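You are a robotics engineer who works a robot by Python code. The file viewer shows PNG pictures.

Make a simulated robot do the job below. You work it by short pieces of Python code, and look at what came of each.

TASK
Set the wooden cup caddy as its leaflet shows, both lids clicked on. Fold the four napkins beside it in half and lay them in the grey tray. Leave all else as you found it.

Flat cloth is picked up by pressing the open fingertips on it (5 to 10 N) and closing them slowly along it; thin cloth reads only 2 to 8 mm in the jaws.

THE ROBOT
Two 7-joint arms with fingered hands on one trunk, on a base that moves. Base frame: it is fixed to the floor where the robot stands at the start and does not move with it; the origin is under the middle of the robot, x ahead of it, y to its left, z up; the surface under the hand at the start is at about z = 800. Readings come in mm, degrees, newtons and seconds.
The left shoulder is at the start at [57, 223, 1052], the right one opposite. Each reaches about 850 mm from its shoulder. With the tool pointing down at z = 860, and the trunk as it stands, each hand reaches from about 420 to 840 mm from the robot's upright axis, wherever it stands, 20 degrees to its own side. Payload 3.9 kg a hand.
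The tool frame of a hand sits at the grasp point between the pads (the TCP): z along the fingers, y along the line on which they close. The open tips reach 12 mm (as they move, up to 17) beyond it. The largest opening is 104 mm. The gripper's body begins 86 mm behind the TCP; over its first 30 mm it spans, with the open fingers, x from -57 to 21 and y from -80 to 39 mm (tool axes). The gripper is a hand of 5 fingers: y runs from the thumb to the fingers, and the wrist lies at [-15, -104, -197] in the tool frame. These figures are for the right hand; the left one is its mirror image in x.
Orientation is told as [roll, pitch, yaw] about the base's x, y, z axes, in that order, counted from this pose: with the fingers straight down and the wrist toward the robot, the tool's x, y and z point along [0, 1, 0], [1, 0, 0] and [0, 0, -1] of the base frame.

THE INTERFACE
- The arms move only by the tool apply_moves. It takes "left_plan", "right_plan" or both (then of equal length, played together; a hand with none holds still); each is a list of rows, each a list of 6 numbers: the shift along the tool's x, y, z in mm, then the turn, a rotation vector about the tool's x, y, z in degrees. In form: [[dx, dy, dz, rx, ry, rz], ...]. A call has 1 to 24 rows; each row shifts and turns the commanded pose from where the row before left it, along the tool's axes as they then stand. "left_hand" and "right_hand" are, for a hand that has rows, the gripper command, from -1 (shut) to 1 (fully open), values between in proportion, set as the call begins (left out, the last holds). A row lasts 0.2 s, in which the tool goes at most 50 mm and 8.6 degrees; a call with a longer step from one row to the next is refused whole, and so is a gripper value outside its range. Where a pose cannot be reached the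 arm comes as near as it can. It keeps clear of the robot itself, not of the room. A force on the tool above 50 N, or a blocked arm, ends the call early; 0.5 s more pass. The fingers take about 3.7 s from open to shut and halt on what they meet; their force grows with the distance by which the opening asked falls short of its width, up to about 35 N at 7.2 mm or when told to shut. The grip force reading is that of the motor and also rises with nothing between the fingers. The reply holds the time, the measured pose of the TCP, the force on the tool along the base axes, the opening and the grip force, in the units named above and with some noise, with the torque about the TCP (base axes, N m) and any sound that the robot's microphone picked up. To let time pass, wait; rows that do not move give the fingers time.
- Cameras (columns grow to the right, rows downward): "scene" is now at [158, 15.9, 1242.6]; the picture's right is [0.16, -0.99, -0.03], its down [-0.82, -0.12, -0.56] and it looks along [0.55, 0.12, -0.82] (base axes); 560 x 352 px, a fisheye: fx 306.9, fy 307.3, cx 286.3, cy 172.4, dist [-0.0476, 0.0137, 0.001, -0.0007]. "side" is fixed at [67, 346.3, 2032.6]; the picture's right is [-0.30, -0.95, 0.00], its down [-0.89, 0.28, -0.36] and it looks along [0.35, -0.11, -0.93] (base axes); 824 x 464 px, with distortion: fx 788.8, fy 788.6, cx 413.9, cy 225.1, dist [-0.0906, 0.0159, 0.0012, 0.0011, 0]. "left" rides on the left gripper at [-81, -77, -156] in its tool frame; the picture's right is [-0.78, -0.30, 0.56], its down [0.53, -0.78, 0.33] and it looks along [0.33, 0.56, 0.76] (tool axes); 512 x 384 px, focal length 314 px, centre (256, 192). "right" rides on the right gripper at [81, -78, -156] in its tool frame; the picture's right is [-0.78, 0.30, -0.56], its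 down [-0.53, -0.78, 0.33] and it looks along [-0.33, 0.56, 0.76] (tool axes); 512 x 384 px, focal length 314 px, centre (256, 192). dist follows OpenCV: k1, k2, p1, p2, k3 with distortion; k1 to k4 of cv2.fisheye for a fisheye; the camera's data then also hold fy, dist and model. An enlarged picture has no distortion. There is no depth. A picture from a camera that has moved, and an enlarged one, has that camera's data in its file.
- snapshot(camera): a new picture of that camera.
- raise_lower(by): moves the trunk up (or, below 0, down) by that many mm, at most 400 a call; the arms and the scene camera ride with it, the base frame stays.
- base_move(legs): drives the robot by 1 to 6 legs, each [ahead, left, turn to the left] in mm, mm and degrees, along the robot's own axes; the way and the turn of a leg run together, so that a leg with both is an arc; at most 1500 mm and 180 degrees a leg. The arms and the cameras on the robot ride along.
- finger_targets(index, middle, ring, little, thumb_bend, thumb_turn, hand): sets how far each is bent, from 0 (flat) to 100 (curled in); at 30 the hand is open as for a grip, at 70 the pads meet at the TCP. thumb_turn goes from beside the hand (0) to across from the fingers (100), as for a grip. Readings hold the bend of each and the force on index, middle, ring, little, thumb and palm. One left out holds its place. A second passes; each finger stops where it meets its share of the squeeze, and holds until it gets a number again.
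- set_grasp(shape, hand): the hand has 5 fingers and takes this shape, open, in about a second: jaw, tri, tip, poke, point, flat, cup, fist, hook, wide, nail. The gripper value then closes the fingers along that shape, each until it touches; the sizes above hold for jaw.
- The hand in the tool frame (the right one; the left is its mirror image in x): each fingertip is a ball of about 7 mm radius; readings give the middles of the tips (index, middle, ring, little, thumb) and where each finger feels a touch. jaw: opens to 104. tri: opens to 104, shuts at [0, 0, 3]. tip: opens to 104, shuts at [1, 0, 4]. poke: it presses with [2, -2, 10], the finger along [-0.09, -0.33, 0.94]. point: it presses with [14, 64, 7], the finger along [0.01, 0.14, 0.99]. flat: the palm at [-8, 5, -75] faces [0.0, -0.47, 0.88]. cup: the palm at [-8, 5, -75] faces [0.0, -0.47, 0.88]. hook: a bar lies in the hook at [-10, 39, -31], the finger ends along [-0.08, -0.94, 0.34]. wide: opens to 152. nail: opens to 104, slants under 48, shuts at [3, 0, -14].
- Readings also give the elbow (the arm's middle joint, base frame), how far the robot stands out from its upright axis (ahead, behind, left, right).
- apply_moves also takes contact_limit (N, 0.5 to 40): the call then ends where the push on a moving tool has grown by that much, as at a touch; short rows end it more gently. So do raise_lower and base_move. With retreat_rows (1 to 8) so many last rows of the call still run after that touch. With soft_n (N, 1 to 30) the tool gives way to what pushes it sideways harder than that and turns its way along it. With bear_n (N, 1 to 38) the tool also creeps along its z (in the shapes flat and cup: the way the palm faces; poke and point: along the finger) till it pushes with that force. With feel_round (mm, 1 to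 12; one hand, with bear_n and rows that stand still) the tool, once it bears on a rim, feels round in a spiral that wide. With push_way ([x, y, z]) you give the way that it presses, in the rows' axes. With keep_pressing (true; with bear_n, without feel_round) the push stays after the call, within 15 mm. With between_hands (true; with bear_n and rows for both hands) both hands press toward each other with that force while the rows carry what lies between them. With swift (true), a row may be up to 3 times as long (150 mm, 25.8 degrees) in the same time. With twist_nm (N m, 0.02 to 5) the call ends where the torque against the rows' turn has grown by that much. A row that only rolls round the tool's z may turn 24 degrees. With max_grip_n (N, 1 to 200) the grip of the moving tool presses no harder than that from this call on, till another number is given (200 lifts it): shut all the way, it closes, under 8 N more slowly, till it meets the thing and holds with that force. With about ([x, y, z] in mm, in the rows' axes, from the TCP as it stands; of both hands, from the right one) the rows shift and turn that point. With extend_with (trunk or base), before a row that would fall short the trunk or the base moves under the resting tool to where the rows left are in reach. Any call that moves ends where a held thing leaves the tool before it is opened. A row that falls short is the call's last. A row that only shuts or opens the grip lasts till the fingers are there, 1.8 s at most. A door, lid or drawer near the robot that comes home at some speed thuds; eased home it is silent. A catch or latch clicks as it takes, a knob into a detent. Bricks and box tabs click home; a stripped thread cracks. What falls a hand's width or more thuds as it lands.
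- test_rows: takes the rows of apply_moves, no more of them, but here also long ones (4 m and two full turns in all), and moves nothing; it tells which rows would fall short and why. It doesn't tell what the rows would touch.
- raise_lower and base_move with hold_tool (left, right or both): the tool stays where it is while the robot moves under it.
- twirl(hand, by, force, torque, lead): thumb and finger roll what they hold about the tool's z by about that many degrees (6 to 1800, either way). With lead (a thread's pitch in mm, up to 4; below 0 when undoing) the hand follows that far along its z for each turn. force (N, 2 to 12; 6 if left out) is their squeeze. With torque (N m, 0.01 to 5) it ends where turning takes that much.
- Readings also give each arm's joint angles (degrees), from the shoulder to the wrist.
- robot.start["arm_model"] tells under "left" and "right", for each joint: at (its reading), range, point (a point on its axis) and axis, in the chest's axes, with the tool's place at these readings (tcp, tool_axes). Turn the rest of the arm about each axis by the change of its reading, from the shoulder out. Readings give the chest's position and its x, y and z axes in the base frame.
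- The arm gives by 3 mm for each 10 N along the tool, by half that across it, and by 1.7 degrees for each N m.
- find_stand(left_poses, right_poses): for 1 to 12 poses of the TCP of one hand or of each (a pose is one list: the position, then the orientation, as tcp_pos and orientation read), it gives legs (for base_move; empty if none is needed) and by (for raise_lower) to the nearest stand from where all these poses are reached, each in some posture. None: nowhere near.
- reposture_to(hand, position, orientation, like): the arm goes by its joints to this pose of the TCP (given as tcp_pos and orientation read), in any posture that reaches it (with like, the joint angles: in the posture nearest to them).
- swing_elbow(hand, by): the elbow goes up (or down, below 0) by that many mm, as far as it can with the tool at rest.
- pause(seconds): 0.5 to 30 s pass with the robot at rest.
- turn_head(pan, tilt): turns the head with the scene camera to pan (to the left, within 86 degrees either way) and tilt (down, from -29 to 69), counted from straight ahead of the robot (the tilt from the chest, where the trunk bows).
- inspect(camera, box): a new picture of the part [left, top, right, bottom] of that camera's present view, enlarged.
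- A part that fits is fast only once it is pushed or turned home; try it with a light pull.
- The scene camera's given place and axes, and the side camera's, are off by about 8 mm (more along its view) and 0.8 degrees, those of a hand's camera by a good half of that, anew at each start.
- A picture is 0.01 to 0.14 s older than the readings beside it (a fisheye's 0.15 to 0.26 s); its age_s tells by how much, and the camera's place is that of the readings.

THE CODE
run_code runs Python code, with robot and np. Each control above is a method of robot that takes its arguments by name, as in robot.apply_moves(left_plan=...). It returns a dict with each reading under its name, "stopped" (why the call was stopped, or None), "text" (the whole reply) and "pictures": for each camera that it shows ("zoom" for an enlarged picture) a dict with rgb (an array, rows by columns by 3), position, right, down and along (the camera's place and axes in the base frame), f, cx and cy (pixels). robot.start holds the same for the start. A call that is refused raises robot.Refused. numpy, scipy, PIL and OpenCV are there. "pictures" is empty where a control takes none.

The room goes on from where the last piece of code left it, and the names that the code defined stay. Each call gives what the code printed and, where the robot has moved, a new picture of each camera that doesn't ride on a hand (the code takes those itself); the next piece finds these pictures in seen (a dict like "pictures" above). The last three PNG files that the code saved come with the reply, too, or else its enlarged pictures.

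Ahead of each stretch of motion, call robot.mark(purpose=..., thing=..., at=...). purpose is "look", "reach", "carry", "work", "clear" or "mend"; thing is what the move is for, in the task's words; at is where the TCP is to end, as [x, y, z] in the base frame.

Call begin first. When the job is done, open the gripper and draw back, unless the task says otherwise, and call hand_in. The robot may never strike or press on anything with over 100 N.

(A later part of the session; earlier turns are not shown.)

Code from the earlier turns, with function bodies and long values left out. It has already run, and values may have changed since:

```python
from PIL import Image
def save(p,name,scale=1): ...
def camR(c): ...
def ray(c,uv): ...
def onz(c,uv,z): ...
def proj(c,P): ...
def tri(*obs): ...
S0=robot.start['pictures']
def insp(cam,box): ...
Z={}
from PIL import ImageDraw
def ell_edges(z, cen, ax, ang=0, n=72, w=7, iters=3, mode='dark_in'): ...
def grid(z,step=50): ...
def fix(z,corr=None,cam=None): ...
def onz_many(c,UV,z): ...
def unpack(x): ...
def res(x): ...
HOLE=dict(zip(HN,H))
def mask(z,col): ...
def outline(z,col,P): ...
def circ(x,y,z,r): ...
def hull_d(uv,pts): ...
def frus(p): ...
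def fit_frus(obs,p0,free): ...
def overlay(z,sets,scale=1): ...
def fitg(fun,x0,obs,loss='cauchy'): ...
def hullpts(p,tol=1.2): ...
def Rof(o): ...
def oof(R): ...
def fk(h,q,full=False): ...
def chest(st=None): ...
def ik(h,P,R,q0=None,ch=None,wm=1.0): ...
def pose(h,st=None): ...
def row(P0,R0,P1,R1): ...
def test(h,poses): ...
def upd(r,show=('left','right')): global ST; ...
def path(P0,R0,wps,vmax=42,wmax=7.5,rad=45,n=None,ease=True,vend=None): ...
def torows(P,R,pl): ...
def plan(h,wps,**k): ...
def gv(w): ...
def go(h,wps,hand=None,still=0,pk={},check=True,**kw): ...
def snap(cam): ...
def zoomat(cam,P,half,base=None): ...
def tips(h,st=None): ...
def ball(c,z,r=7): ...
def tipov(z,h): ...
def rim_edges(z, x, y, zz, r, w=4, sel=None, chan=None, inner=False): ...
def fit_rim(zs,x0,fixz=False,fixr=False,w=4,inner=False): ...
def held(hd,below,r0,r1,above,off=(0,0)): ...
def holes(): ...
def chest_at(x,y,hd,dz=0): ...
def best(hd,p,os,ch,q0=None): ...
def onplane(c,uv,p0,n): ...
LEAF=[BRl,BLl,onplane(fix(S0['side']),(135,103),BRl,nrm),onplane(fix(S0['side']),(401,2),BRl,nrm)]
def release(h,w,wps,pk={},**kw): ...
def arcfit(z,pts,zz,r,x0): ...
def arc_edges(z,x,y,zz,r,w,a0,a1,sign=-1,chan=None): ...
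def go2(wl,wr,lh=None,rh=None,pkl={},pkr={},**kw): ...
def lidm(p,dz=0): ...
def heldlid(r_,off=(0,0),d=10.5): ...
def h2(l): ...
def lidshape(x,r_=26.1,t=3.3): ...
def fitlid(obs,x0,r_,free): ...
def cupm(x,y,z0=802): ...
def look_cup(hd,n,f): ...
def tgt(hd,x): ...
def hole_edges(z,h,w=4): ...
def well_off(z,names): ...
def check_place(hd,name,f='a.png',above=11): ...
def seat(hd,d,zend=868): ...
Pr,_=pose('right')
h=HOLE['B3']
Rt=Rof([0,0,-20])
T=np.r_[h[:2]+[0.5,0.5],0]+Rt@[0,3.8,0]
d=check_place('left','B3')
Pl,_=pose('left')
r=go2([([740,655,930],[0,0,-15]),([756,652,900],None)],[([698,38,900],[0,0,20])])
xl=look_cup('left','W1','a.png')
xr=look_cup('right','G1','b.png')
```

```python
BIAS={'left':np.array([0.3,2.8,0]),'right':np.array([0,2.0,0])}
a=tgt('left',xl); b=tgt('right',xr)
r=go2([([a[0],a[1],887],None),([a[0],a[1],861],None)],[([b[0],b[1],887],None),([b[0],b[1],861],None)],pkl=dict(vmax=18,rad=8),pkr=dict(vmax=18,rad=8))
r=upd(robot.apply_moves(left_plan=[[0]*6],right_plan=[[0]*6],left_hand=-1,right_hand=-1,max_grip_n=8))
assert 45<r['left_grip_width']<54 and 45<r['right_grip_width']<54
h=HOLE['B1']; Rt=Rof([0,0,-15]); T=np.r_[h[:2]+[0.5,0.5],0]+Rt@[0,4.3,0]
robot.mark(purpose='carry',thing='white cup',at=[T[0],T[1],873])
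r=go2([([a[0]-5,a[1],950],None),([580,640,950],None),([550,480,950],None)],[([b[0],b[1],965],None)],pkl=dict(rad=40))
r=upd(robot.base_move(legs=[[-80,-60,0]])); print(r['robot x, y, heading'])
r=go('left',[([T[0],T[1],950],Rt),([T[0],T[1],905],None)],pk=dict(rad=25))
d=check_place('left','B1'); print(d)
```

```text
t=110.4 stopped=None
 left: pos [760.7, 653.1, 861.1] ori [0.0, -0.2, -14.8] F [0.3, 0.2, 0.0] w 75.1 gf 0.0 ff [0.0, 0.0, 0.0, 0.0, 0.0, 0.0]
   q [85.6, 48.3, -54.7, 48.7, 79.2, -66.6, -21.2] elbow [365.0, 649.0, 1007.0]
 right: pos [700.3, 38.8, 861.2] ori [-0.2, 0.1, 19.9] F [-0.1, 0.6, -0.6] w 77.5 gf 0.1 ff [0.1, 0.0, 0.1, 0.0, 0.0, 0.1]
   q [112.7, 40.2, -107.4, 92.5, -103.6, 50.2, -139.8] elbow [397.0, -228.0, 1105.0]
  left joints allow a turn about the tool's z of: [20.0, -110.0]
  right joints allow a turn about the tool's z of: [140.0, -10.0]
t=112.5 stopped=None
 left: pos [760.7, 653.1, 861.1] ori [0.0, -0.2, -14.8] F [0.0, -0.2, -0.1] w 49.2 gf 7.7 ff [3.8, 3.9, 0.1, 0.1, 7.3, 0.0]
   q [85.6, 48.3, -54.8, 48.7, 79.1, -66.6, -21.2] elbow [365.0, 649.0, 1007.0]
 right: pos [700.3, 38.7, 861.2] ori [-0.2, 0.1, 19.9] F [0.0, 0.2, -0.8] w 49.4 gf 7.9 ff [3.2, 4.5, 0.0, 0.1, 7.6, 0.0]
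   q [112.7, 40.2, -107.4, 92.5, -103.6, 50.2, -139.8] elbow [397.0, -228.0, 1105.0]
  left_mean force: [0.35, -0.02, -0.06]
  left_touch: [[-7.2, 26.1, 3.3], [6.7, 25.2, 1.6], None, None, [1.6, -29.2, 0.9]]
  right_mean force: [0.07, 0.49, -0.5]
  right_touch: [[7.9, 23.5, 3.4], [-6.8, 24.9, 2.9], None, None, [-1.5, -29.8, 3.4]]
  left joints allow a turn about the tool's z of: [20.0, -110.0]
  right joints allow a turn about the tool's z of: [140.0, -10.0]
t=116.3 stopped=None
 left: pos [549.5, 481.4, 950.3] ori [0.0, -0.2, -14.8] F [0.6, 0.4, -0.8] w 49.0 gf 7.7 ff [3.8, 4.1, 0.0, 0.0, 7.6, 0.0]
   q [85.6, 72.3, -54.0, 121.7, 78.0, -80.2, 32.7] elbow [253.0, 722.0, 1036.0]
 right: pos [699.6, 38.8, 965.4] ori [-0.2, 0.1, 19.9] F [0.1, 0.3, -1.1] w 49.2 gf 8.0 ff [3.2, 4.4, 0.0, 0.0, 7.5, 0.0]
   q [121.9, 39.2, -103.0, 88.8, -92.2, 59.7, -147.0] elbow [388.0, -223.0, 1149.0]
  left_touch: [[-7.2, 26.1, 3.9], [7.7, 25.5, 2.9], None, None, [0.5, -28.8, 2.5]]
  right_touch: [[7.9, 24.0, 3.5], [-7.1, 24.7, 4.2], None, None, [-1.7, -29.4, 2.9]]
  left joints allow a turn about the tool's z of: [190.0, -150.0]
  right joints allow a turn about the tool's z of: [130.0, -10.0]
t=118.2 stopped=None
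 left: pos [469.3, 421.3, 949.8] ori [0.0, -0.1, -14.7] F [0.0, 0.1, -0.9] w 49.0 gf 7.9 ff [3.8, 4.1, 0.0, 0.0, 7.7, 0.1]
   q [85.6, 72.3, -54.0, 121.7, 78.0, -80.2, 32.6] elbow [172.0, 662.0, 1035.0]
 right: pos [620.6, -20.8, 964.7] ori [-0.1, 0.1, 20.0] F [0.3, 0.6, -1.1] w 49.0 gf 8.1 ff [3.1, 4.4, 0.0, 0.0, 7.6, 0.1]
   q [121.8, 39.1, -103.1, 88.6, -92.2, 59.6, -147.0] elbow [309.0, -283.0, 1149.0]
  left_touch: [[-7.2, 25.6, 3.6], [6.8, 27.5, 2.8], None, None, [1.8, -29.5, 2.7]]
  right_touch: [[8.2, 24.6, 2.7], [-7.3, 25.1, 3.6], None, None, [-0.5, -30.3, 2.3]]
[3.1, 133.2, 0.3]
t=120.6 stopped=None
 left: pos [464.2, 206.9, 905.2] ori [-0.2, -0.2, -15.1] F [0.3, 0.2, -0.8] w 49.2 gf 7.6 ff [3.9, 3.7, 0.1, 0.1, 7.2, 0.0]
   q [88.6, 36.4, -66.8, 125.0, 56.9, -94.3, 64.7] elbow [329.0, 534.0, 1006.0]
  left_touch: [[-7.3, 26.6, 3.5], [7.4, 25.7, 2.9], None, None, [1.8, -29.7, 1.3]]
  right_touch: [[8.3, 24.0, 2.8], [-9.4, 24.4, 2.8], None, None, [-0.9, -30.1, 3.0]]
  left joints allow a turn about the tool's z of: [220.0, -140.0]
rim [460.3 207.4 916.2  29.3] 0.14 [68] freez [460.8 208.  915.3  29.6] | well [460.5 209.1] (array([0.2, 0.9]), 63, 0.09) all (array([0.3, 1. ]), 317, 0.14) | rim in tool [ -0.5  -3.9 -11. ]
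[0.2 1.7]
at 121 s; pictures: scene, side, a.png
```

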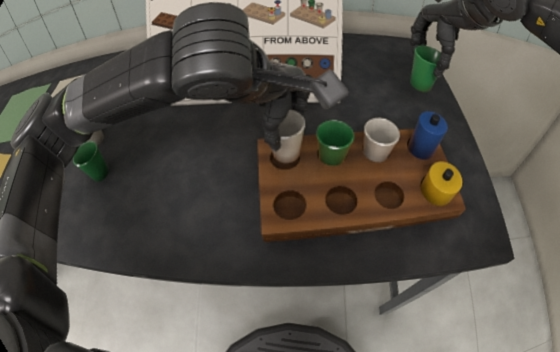

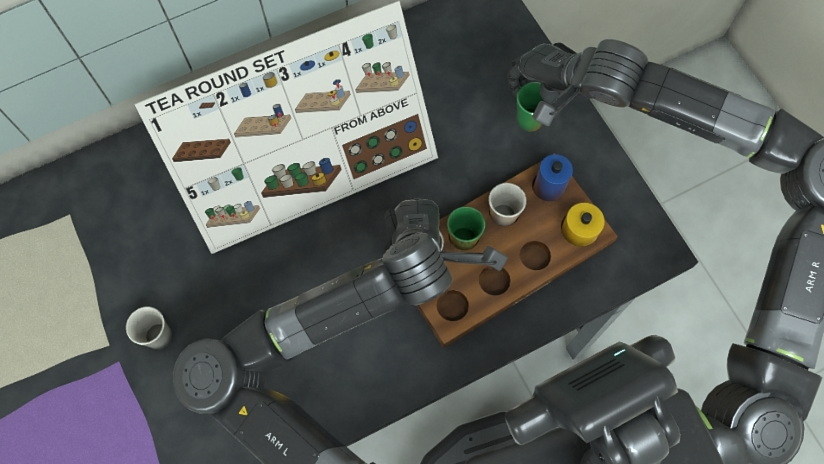

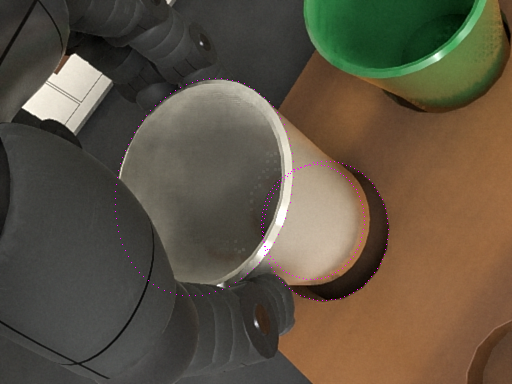

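```python
r=seat('left',[0.2,2.0]); assert r['left_tcp_pos'][2]<876
robot.mark(purpose='clear',thing='white cup',at=[464,209,935])
upd(robot.apply_moves(left_plan=[[0]*6],left_hand=gv(76)),('left',))
h=HOLE['F3']; Rt=Rof([0,0,52]); T=np.r_[h[:2]+[0.3,0.6],0]+Rt@[0,5,0]
robot.mark(purpose='carry',thing='green cup',at=[T[0],T[1],873])
Pl,_=pose('left')
r=go2([([Pl[0],Pl[1],940],None),([480,480,945],[0,0,-10]),([476,652,935],[0,0,-5]),([476,652,900],None)],
      [([570,55,975],[0,0,30]),([T[0],T[1],968],Rt),([T[0],T[1],905],None)],pkl=dict(rad=30),pkr=dict(rad=25))
d=check_place('right','F3'); print(d); xl=look_cup('left','W3','b.png')
```

```text
t=122.9 stopped=stopped in row 8 (left hand): the force on the tool changed by as much as was asked; the commanded pose now lies on the row's line, as far along as the tool got
 left: pos [465.0, 208.5, 872.6] ori [-0.2, -0.2, -15.0] F [0.2, -0.3, 0.2] w 49.2 gf 8.2 ff [3.9, 4.0, 0.1, 0.0, 7.5, 0.0]
   q [85.1, 37.6, -70.0, 125.7, 52.2, -90.9, 65.3] elbow [322.0, 540.0, 991.0]
  left_touch: [[-7.0, 26.4, 3.3], [7.0, 25.9, 2.1], None, None, [0.7, -29.2, 1.6]]
  right_touch: [[7.4, 24.2, 3.1], [-7.4, 24.6, 3.2], None, None, [-0.8, -30.8, 3.6]]
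  left joints allow a turn about the tool's z of: [220.0, -110.0]
  stopped in row 8 (left hand): the force on the tool changed by as much as was asked; the commanded pose now lies on the row's line, as far along as the tool got
t=124.6 stopped=None
 left: pos [464.8, 208.5, 872.4] ori [-0.2, -0.2, -15.1] F [0.4, 0.0, 0.2] w 75.6 gf 0.0 ff [0.0, 0.0, 0.1, 0.0, 0.1, 0.0]
   q [85.1, 37.6, -70.0, 125.7, 52.2, -90.9, 65.3] elbow [322.0, 540.0, 991.0]
  left_mean force: [0.43, -0.05, 0.11]
  right_mean force: [0.01, 0.35, -1.25]
  right_touch: [[7.6, 24.1, 2.5], [-7.4, 24.5, 4.0], None, None, [-1.1, -31.2, 2.4]]
  left joints allow a turn about the tool's z of: [220.0, -110.0]
t=128.8 stopped=None
 left: pos [475.1, 652.9, 902.4] ori [0.1, 0.2, -5.2] F [0.1, -0.2, -0.1] w 75.8 gf 0.0 ff [0.0, 0.1, 0.0, 0.1, 0.1, 0.0]
   q [73.4, 91.0, -55.0, 96.0, 91.3, -61.8, -0.1] elbow [72.0, 682.0, 1056.0]
 right: pos [415.9, 37.8, 905.5] ori [0.1, 0.1, 52.0] F [0.0, 0.3, -1.1] w 49.0 gf 8.0 ff [3.0, 5.2, 0.1, 0.1, 8.0, 0.1]
   q [119.1, 52.9, -100.9, 128.8, -94.6, 52.9, -151.3] elbow [263.0, -341.0, 1118.0]
  right_touch: [[7.3, 23.3, 2.4], [-6.9, 25.0, 3.1], None, None, [-0.9, -30.8, 3.1]]
  left joints allow a turn about the tool's z of: [90.0, -90.0]
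  right joints allow a turn about the tool's z of: [350.0, -10.0]
rim [411.4  33.3 916.5  28.8] 0.23 [65] freez [413.3  33.1 914.2  29.6] | well [413.2  29.9] (array([ 0.1, -2.1]), 55, 0.06) all (array([-0.3, -2.4]), 401, 0.25) | rim in tool [  0.8  -6.3 -11. ]
[ 1.8 -3.4]
W3 rim [474.1 652.7 872.   29.8] 0.01 [90] free z [473.6 652.2 873.1  29.6] 0.01 model [473.1 649.5]
at 129 s; pictures: scene, side, a.png, b.png
```

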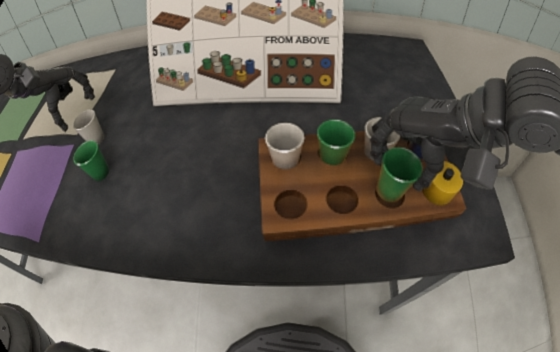

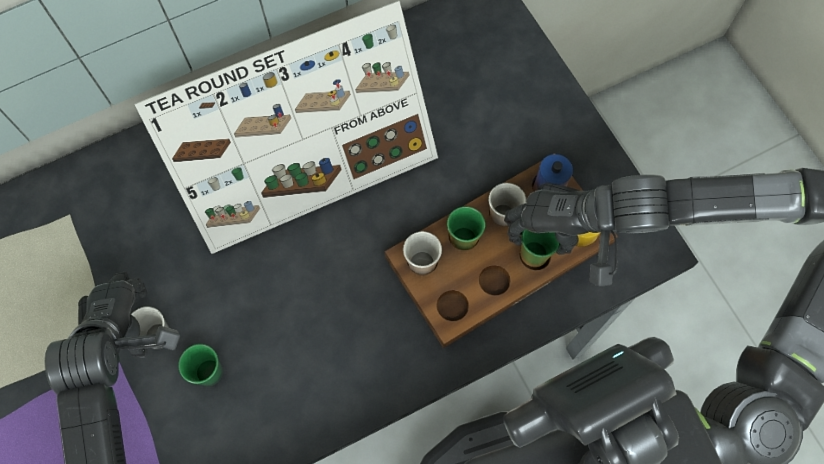

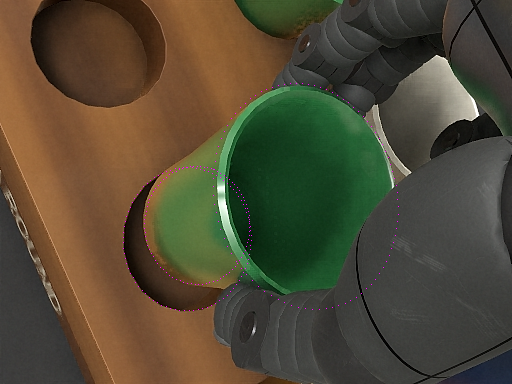

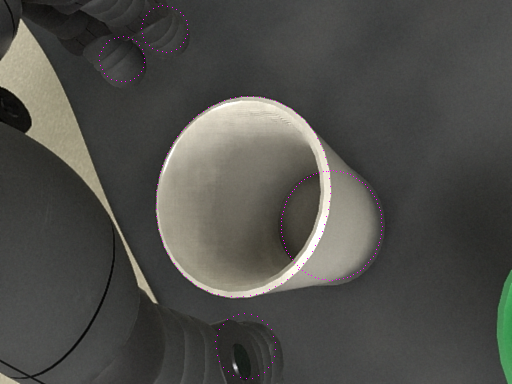

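```python
r=seat('right',[1.7,-3.4]); assert r['right_tcp_pos'][2]<876
a=tgt('left',xl)
robot.mark(purpose='reach',thing='white cup',at=[a[0],a[1],861])
r=go('left',[([a[0],a[1],887],None),([a[0],a[1],861],None)],pk=dict(vmax=18,rad=8))
r=upd(robot.apply_moves(left_plan=[[0]*6],right_plan=[[0]*6],left_hand=-1,right_hand=gv(72),max_grip_n=8))
assert 45<r['left_grip_width']<54 and r['right_grip_width']>66
h=HOLE['F2']; Rt=Rof([0,0,-27]); T=np.r_[h[:2]+[0.3,0.9],0]+Rt@[0.3,4.3,0]
robot.mark(purpose='carry',thing='white cup',at=[T[0],T[1],873])
Pr,_=pose('right')
r=go2([([a[0],a[1],955],None),([440,400,960],[0,0,-25]),([T[0]-3,T[1]+30,958],Rt),([T[0],T[1],945],None),([T[0],T[1],905],None)],
      [([Pr[0],Pr[1],960],None),([430,-130,985],[0,0,30]),([440,-200,990],[0,0,20])],pkl=dict(rad=35,vmax=44),pkr=dict(rad=30))
d=check_place('left','F2'); print(d)
```

```text
t=131.2 stopped=stopped in row 8 (right hand): the force on the tool changed by as much as was asked; the commanded pose now lies on the row's line, as far along as the tool got
 right: pos [418.2, 34.7, 872.5] ori [0.0, 0.1, 52.0] F [-0.2, 0.2, -0.6] w 48.0 gf 8.2 ff [3.0, 4.9, 0.0, 0.0, 8.2, 0.0]
   q [115.4, 53.2, -104.2, 129.1, -101.0, 49.5, -150.1] elbow [265.0, -342.0, 1105.0]
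  right_touch: [[7.8, 23.6, 3.3], [-8.0, 24.6, 3.6], None, None, [-2.2, -31.5, 2.0]]
  right joints allow a turn about the tool's z of: [340.0, -10.0]
  stopped in row 8 (right hand): the force on the tool changed by as much as was asked; the commanded pose now lies on the row's line, as far along as the tool got
t=132.6 stopped=None
 left: pos [476.7, 652.7, 860.1] ori [0.1, 0.2, -5.2] F [0.1, 0.2, 0.1] w 75.8 gf 0.1 ff [0.0, 0.1, 0.0, 0.0, 0.0, 0.1]
   q [68.9, 91.3, -58.7, 96.3, 90.7, -53.7, -0.2] elbow [71.0, 682.0, 1056.0]
  right_touch: [[7.8, 24.3, 3.5], [-7.5, 24.9, 2.8], None, None, [-1.8, -30.9, 2.1]]
  left joints allow a turn about the tool's z of: [100.0, -190.0]
t=134.6 stopped=None
 left: pos [476.7, 652.8, 860.1] ori [0.1, 0.2, -5.2] F [0.2, 0.2, 0.0] w 49.7 gf 8.4 ff [3.4, 4.0, 0.1, 0.1, 7.4, 0.0]
   q [68.9, 91.3, -58.7, 96.3, 90.7, -53.7, -0.2] elbow [71.0, 682.0, 1056.0]
 right: pos [418.4, 34.5, 872.6] ori [0.1, 0.1, 52.0] F [0.0, 0.5, -0.4] w 71.5 gf 0.0 ff [0.0, 0.0, 0.0, 0.0, 0.0, 0.0]
   q [115.4, 53.2, -104.2, 129.0, -101.0, 49.5, -150.2] elbow [265.0, -342.0, 1105.0]
  left_mean force: [0.28, 0.24, 0.05]
  left_touch: [[-7.8, 27.1, 4.0], [5.6, 27.6, 2.8], None, None, [-0.8, -27.8, 2.0]]
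  right_mean force: [0.05, 0.28, -0.45]
  left joints allow a turn about the tool's z of: [100.0, -190.0]
  right joints allow a turn about the tool's z of: [340.0, -10.0]
t=139.4 stopped=None
 left: pos [398.5, 108.9, 904.7] ori [-0.2, 0.1, -26.9] F [0.7, 0.0, -0.7] w 49.2 gf 7.7 ff [3.4, 4.0, 0.0, 0.0, 7.4, 0.0]
   q [90.8, 21.1, -71.4, 127.3, 56.6, -96.7, 70.6] elbow [367.0, 455.0, 1013.0]
 right: pos [439.8, -199.4, 990.0] ori [0.1, -0.2, 19.9] F [0.0, 0.4, -0.5] w 71.5 gf 0.2 ff [0.1, 0.1, 0.0, 0.0, 0.1, 0.1]
   q [129.6, 82.6, -95.1, 119.6, -86.1, 74.3, -160.6] elbow [115.0, -414.0, 1083.0]
  left_touch: [[-9.3, 27.2, 4.1], [5.7, 27.6, 3.1], None, None, [-0.9, -26.9, 2.3]]
  left joints allow a turn about the tool's z of: [230.0, -120.0]
  right joints allow a turn about the tool's z of: [320.0, 0.0]
rim [395.3 109.5 915.7  29.7] 0.13 [64] freez [394.6 109.4 916.5  29.6] | well [393.1 110. ] (array([-0.3,  1. ]), 66, 0.09) all (array([-0.,  1.]), 277, 0.19) | rim in tool [ -0.9  -3.2 -11. ]
[-2.2  0.5]
at 139 s; pictures: scene, side, a.png
```

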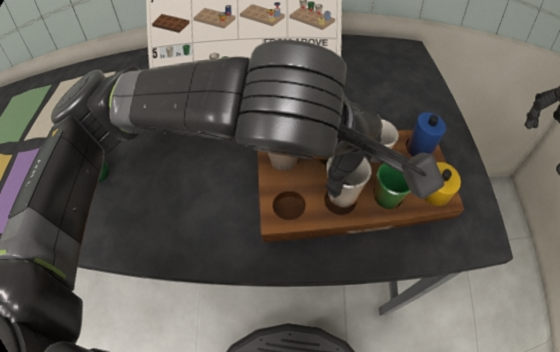

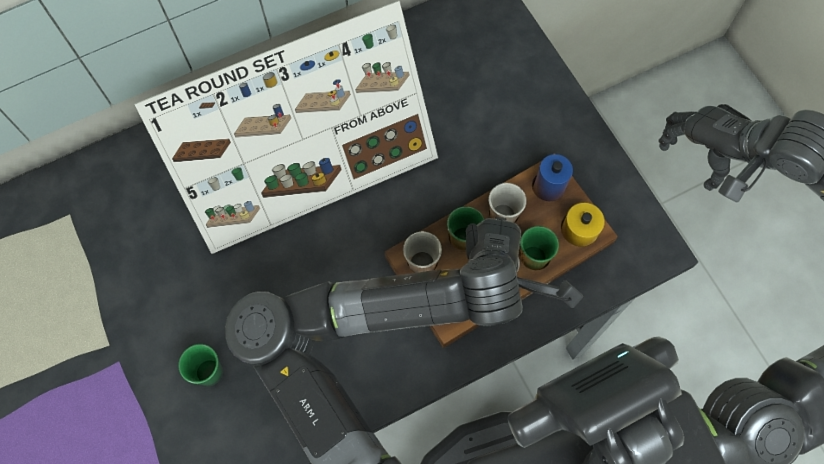

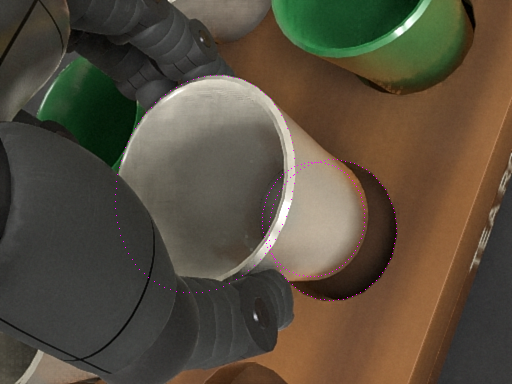

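```python
r=seat('left',[-2.2,0.7]); assert r['left_tcp_pos'][2]<876
robot.mark(purpose='clear',thing='white cup',at=[396,110,935])
upd(robot.apply_moves(left_plan=[[0]*6],left_hand=gv(72)),('left',))
robot.mark(purpose='reach',thing='green cup',at=[394,585,861])
Pl,_=pose('left')
r=go('left',[([Pl[0],Pl[1],935],None),([420,360,940],[0,0,-27]),([394,585,930],[0,0,-22]),([394,585,900],None)],pk=dict(rad=30),hand=gv(76))
xl=look_cup('left','G3','b.png')
```

```text
t=141.8 stopped=stopped in row 8 (left hand): the force on the tool changed by as much as was asked; the commanded pose now lies on the row's line, as far along as the tool got
 left: pos [395.9, 108.7, 872.0] ori [-0.2, 0.1, -26.8] F [0.4, -0.3, 0.5] w 49.2 gf 8.2 ff [3.5, 4.0, 0.0, 0.1, 7.3, 0.0]
   q [88.5, 22.1, -75.7, 128.5, 52.0, -94.1, 72.1] elbow [364.0, 460.0, 996.0]
  left_touch: [[-9.2, 26.4, 3.1], [5.8, 28.1, 3.4], None, None, [-0.8, -26.5, 1.9]]
  left joints allow a turn about the tool's z of: [230.0, -100.0]
  stopped in row 8 (left hand): the force on the tool changed by as much as was asked; the commanded pose now lies on the row's line, as far along as the tool got
t=143.3 stopped=None
 left: pos [396.4, 109.9, 871.9] ori [-0.2, 0.1, -26.9] F [0.4, 0.0, 0.5] w 73.4 gf 0.1 ff [0.0, 0.1, 0.0, 0.1, 0.0, 0.0]
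   q [88.4, 22.3, -75.6, 128.6, 52.0, -94.0, 71.9] elbow [364.0, 461.0, 996.0]
  left_mean force: [0.38, -0.14, 0.49]
  right_mean force: [0.01, 0.4, -0.51]
  left joints allow a turn about the tool's z of: [230.0, -100.0]
t=147.8 stopped=None
 left: pos [394.9, 584.3, 900.6] ori [0.4, -0.3, -22.4] F [0.2, 0.1, 0.0] w 77.5 gf 0.1 ff [0.0, 0.0, 0.1, 0.1, 0.1, 0.0]
   q [76.0, 104.4, -62.5, 114.2, 104.9, -55.3, -13.6] elbow [2.0, 676.0, 1086.0]
  left joints allow a turn about the tool's z of: [100.0, -90.0]
G3 rim [391.6 586.  872.   29.6] 0.14 [90] free z [391.8 586.  871.7  29.6] 0.14 model [391.8 583. ]
at 148 s; pictures: scene, side, b.png
```

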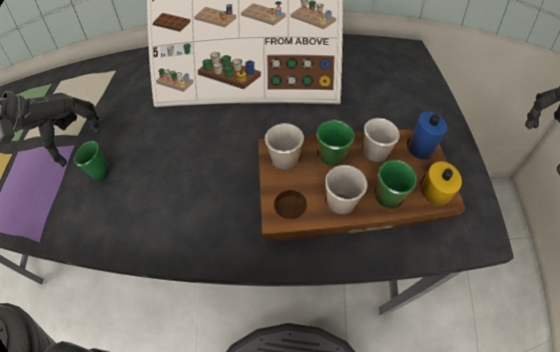

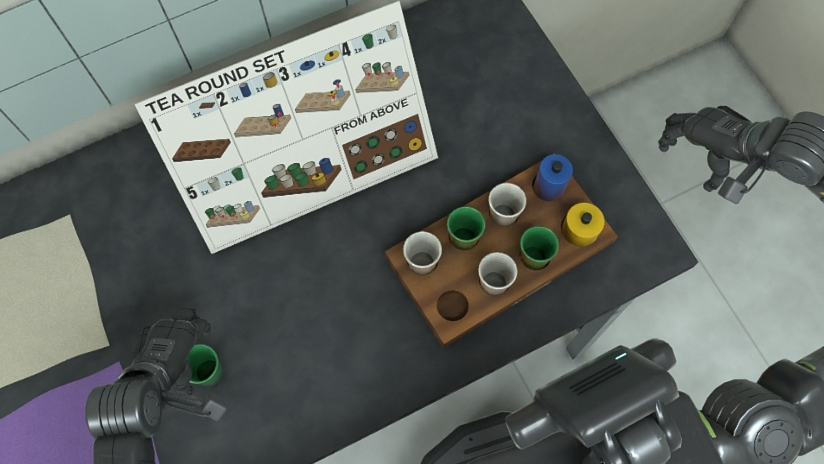

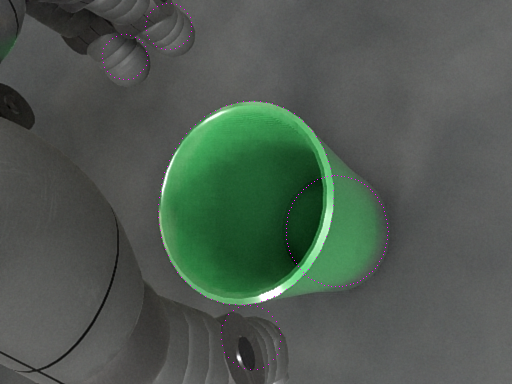

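```python
a=tgt('left',xl)
r=go('left',[([a[0],a[1],887],None),([a[0],a[1],861],None)],pk=dict(vmax=18,rad=8))
r=upd(robot.apply_moves(left_plan=[[0]*6],left_hand=-1,max_grip_n=8),('left',))
assert 45<r['left_grip_width']<54
h=HOLE['F1']; Rt=Rof([0,0,-27]); T=np.r_[h[:2]+[0.0,1.0],0]+Rt@[0.3,3.8,0]
robot.mark(purpose='carry',thing='green cup',at=[T[0],T[1],873])
r=go('left',[([a[0]+3,a[1]-3,925],None),([415,380,935],[0,0,-30]),([T[0],T[1],930],Rt),([T[0],T[1],905],None)],pk=dict(rad=25))
d=check_place('left','F1'); print(d)
```

```text
t=149.0 stopped=None
 left: pos [394.0, 585.0, 861.4] ori [0.4, -0.3, -22.3] F [0.2, 0.0, -0.2] w 77.5 gf 0.0 ff [0.0, 0.0, 0.0, 0.0, 0.0, 0.0]
   q [73.1, 104.7, -67.7, 114.9, 103.3, -47.9, -15.2] elbow [2.0, 676.0, 1088.0]
  left joints allow a turn about the tool's z of: [170.0, -100.0]
t=151.4 stopped=None
 left: pos [394.0, 585.1, 861.5] ori [0.4, -0.3, -22.3] F [0.3, -0.1, 0.0] w 49.2 gf 8.5 ff [4.4, 3.3, 0.0, 0.0, 7.8, 0.1]
   q [73.1, 104.7, -67.6, 114.9, 103.2, -47.9, -15.1] elbow [2.0, 676.0, 1088.0]
  left_mean force: [0.31, -0.16, -0.07]
  left_touch: [[-8.0, 24.0, 2.8], [7.2, 25.8, 3.3], None, None, [-1.2, -29.9, 2.2]]
  right_mean force: [-0.11, 0.46, -0.43]
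  left joints allow a turn about the tool's z of: [170.0, -100.0]
t=155.4 stopped=None
 left: pos [378.5, 185.2, 905.4] ori [0.0, 0.1, -26.9] F [0.2, -0.1, -1.2] w 49.2 gf 7.9 ff [4.3, 3.4, 0.1, 0.0, 7.6, 0.0]
   q [89.3, 35.9, -66.7, 138.5, 61.8, -95.3, 67.7] elbow [331.0, 532.0, 1010.0]
  left_touch: [[-8.1, 24.1, 3.2], [7.8, 26.4, 3.4], None, None, [-0.9, -30.1, 2.0]]
  left joints allow a turn about the tool's z of: [240.0, -150.0]
rim [373.5 187.7 916.4  28.9] 0.33 [66] freez [375.4 188.7 913.9  29.6] | well [373.3 187.8] (array([-0.5,  1.8]), 66, 0.11) all (array([-0.1,  1.7]), 243, 0.24) | rim in tool [ -0.   -5.6 -11. ]
[-0.2  0.1]
at 155 s; pictures: scene, side, a.png
```

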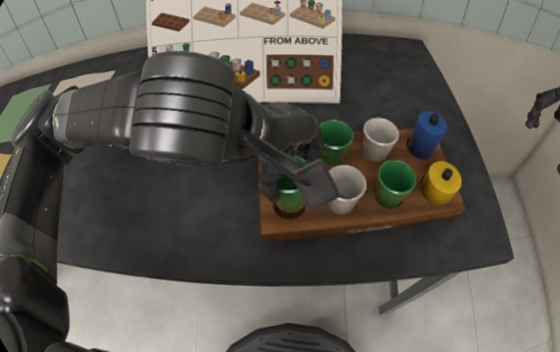

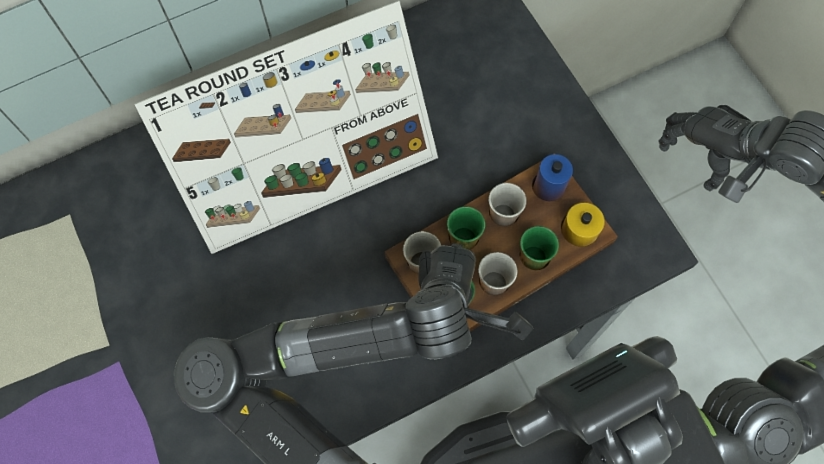

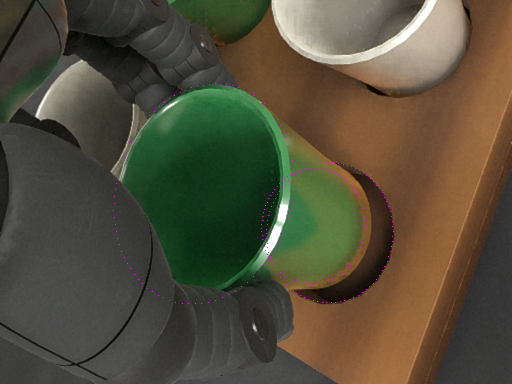

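```python
r=seat('left',[-0.1,0.4]); assert r['left_tcp_pos'][2]<876
robot.mark(purpose='clear',thing='green cup',at=[440,380,940])
upd(robot.apply_moves(left_plan=[[0]*6],left_hand=gv(72)),('left',))
Pl,_=pose('left')
r=go('left',[([Pl[0],Pl[1],930],None),([450,400,935],[0,0,-25])],pk=dict(rad=30))
z=zoomat('scene',[445,75,860],115); save(z,'a.png')
z=zoomat('side',[445,75,860],100); save(z,'b.png')
c=fix(snap('scene'))
for n,uv in [('purple',(72,146)),('purple',(40,240)),('purple',(20,150)),('green',(50,88)),('beige',(116,71))]: print(n,onz(c,uv,802))
```

```text
t=157.7 stopped=stopped in row 8 (left hand): the force on the tool changed by as much as was asked; the commanded pose now lies on the row's line, as far along as the tool got
 left: pos [378.2, 185.8, 872.8] ori [0.0, 0.1, -26.9] F [0.1, 0.1, -0.3] w 49.2 gf 7.9 ff [4.5, 3.4, 0.1, 0.0, 8.0, 0.1]
   q [84.8, 37.0, -70.2, 139.5, 55.2, -93.1, 67.5] elbow [324.0, 537.0, 988.0]
  left_touch: [[-8.0, 24.2, 3.5], [6.7, 25.8, 2.9], None, None, [0.5, -31.1, 2.4]]
  left joints allow a turn about the tool's z of: [240.0, -140.0]
  stopped in row 8 (left hand): the force on the tool changed by as much as was asked; the commanded pose now lies on the row's line, as far along as the tool got
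t=159.2 stopped=None
 left: pos [378.2, 186.1, 872.8] ori [0.0, 0.1, -26.9] F [0.2, -0.1, -0.1] w 71.8 gf 0.1 ff [0.0, 0.0, 0.0, 0.0, 0.0, 0.0]
   q [84.8, 37.1, -70.2, 139.5, 55.2, -93.1, 67.4] elbow [323.0, 537.0, 988.0]
  left_mean force: [0.09, -0.04, -0.18]
  right_mean force: [-0.05, 0.41, -0.49]
  left joints allow a turn about the tool's z of: [240.0, -140.0]
t=162.4 stopped=None
 left: pos [449.8, 399.1, 933.3] ori [-0.2, 0.3, -25.1] F [0.1, 0.0, -0.4] w 70.8 gf 0.0 ff [0.0, 0.0, 0.1, 0.0, 0.1, 0.1]
   q [81.6, 73.4, -52.7, 124.3, 82.2, -75.8, 24.6] elbow [165.0, 664.0, 1029.0]
  left joints allow a turn about the tool's z of: [190.0, -160.0]
purple [449.7 729.2 802. ]
purple [210.5 679.5 802. ]
purple [414.  961.2 802. ]
green [ 667.6 1042.8  802. ]
beige [729.2 759.7 802. ]
at 162 s; pictures: scene, side, a.png, b.png
```

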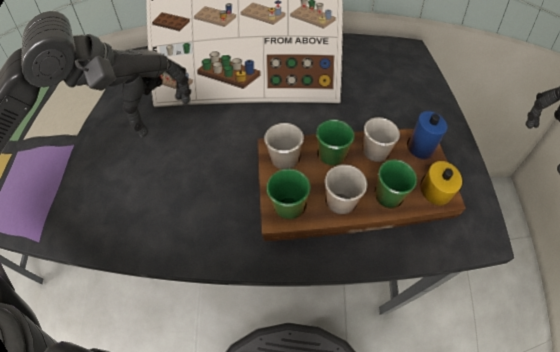

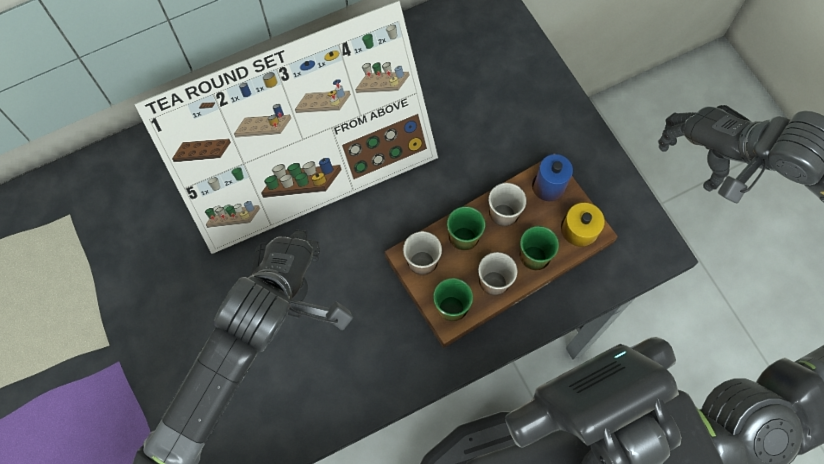

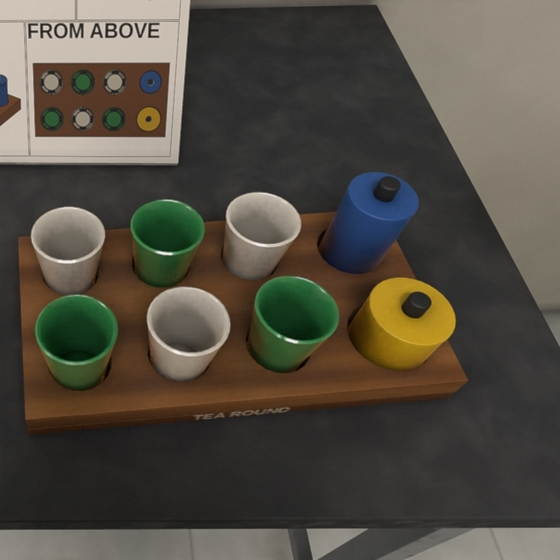

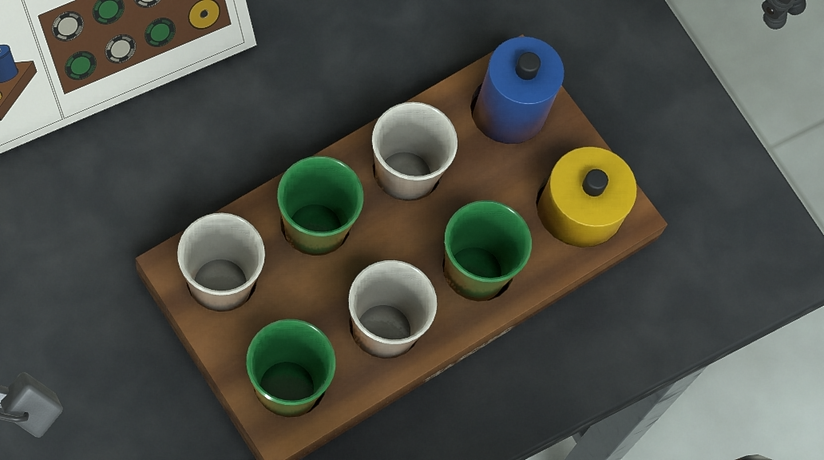

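```python
z=insp('scene',[0,60,130,352]); save(z,'a.png',2); print(z['f'],z['cx'],z['cy'],z['along']); Z['leftview']=z
z=insp('side',[0,200,200,464]); save(z,'b.png'); Z['side_nap']=z
```

```text
202.6 434.3 125.3 [ 0.6  0.1 -0.8]
at 162 s; pictures: a.png, b.png
```

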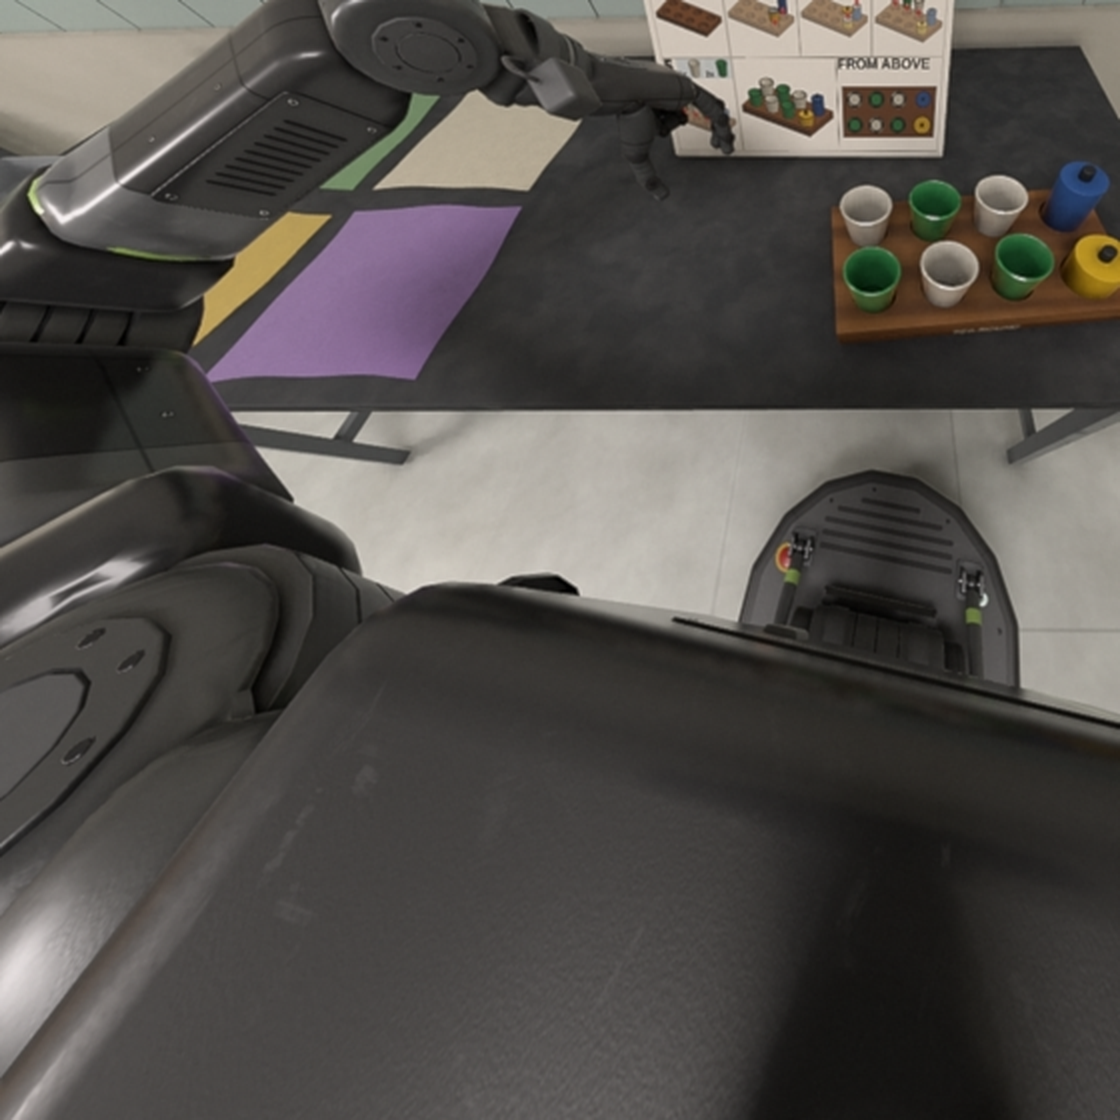

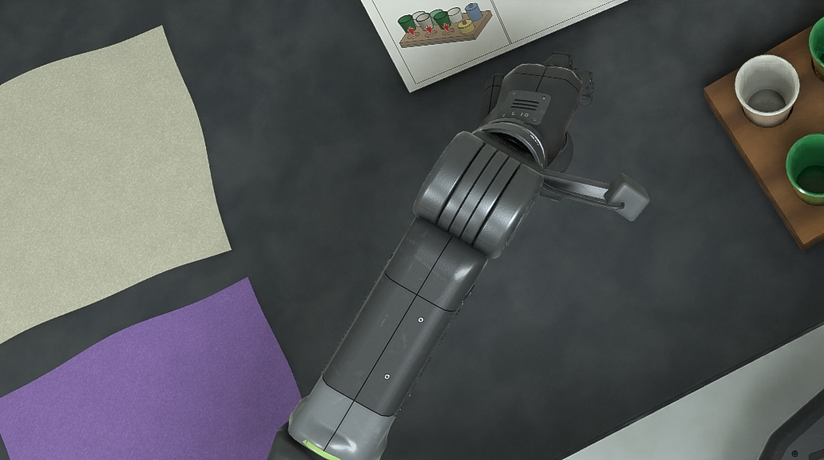

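```python
robot.mark(purpose='look',thing='napkins and grey tray',at=list(pose('left')[0]))
r=robot.turn_head(pan=70,tilt=35); upd(r,())
s=snap('scene'); Z['look_left']=s; save(s,'a.png',2)
z=insp('scene',[60,100,330,352]); save(z,'b.png',2); Z['look_left_z']=z
```

```text
t=164.1 stopped=None
at 164 s; pictures: scene, side, a.png, b.png
```

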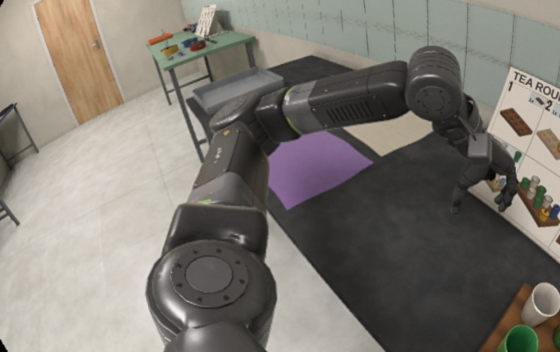

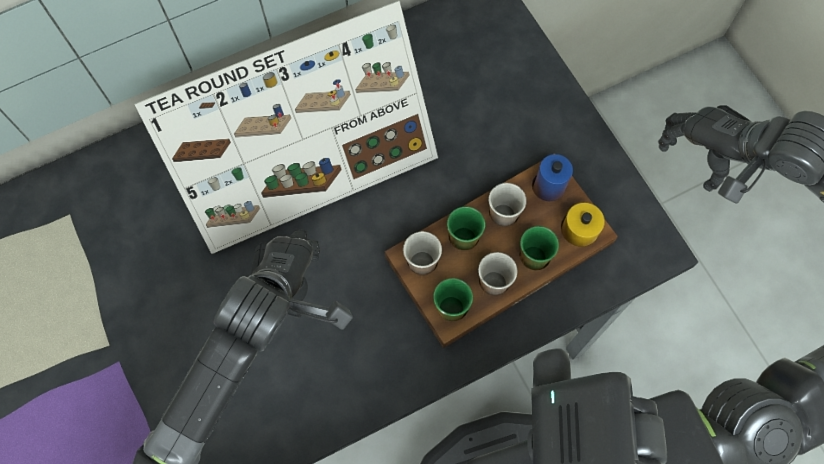

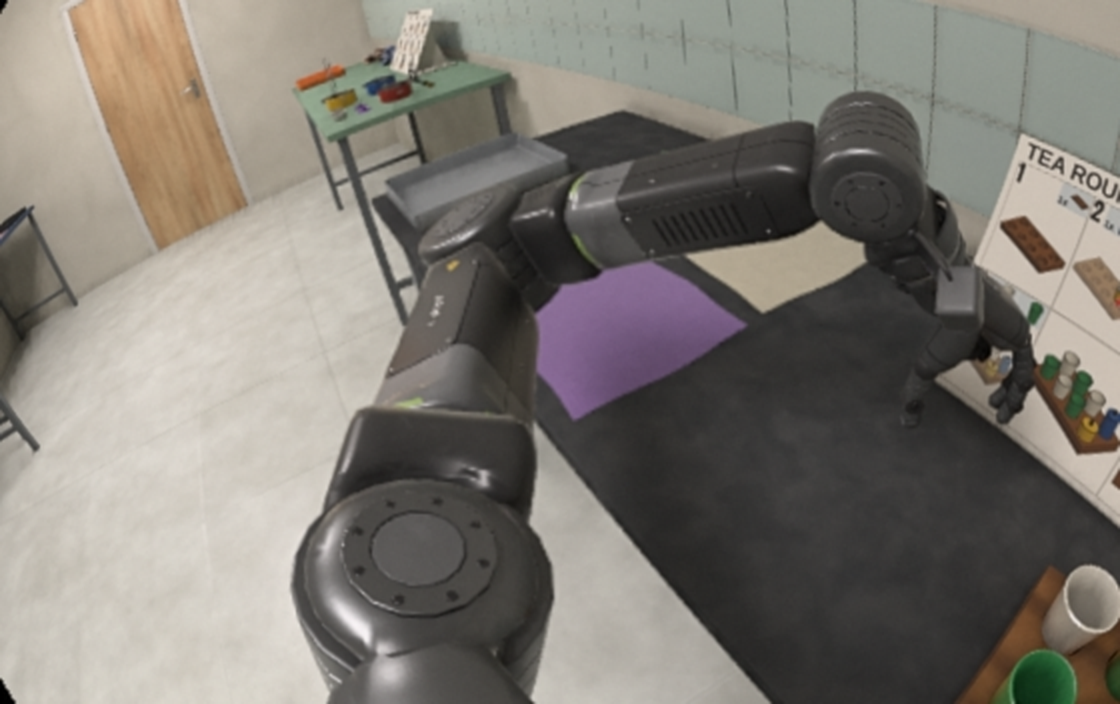

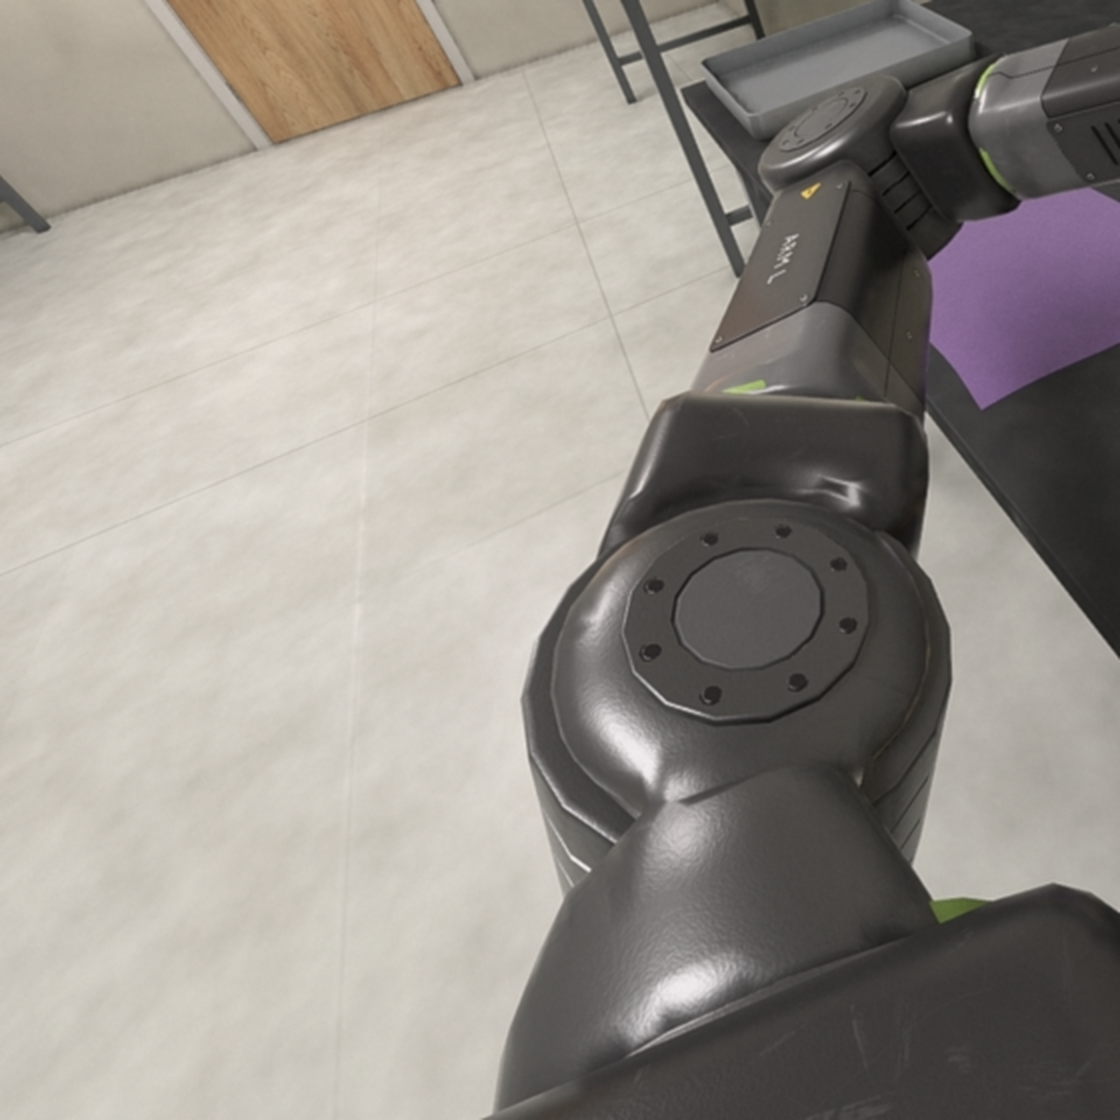

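```python
c=fix(Z['look_left'])
e1=onz(fix(S0['side']),(697,262),802); e2=onz(c,(373/2,200/2),802); print(e1,e2)
AL=np.degrees(np.arctan2(e2[1]-e1[1],e2[0]-e1[0]))-90; print('table heading',AL)
AL=9.7; TA=np.array([np.cos(np.radians(AL)),np.sin(np.radians(AL)),0]); TB=np.array([-TA[1],TA[0],0])
def ab(P): P=np.asarray(P); return np.stack([P[...,:2]@TA[:2],P[...,:2]@TB[:2]],-1)
def W(a,b,z): return a*TA+b*TB+[0,0,z]
print('table corners',ab(e1),ab(e2),ab(onz(c,(622/2,111/2),802)))
for uv in [(387,184),(512,134),(568,155),(415,222)]: print('tray',ab(onz(c,np.array(uv)/2,840)))
cl=fix(Z['leftview'])
for n,uv in [('pFR',(415,379)),('pFL',(207,379)),('pBL',(355,211)),('pBR',(522,207)),('bFR',(528,190)),('bFL',(373,189)),('gFR',(353,190)),('yBR',(333,215)),('yFR',(196,345))]: print(n,ab(onz(cl,np.array(uv)/2,802)))
print('leg',ab(onz(cl,(204,229),0)))
for zz in (0,200,400): 
    p=onz(cl,(270,291),zz); print('dark patch',p,proj(c,p)*2)
print('leaflet',ab(np.array(LEAF)))
```

```text
[ 330.3 -230.4  802. ] [  33.1 1521.9  802. ]
table heading 9.624190694368764
table corners [ 286.7 -282.7] [ 289.1 1494.6] [ 952.5 1496. ]
tray [ 323.9 1450.3]
tray [ 636.5 1472.8]
tray [ 651.8 1235.1]
tray [ 314.8 1195.9]
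pFR [316.3 635. ]
pFL [318.3 878.2]
pBL [564.7 885.9]
pBR [566.6 635.6]
bFR [600.2 642.8]
bFL [608.5 889.5]
gFR [607.2 920.2]
yBR [557.8 914.1]
yFR [359.  930.6]
leg [ 338.6 1454.8]
dark patch [-93.7 945.7   0. ] [[470.7 625.5]]
dark patch [-53.1 816.9 200. ] [[476.5 630.1]]
dark patch [-12.4 688.1 400. ] [[485.2 636.9]]
leaflet [[653.7  14.1]
 [668.9 429.4]
 [807.2 422.8]
 [790.5  10.9]]
at 164 s; pictures: none, as the robot has not moved
```

```python
z=insp('scene',[120,230,420,352]); 
pts=np.array([onz(cl,(u,v),zz) for zz in (0,300,600,800,900,950,1000,1030) for u,v in [(250,292),(272,287),(289,298)]])
print(pts[1::3], c['position'])
im=Image.fromarray(z['rgb']).resize((1120,1120)); d=ImageDraw.Draw(im)
for u in proj(fix(z),pts)*2: d.ellipse([u[0]-3,u[1]-3,u[0]+3,u[1]+3],fill=(255,0,255))
im.save('a.png')
Image.fromarray(Z['leftview']['rgb'][250:330,170:330]).resize((1120,560),Image.LANCZOS).point(lambda v:min(255,v*2)).save('b.png')
```

```text
[[ -78.2  945.4    0. ]
 [ -21.   752.3  300. ]
 [  36.3  559.1  600. ]
 [  74.5  430.3  800. ]
 [  93.6  365.9  900. ]
 [ 103.1  333.7  950. ]
 [ 112.6  301.5 1000. ]
 [ 118.4  282.2 1030. ]] [ 110.4  220.4 1269.3]
at 164 s; pictures: a.png, b.png
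```

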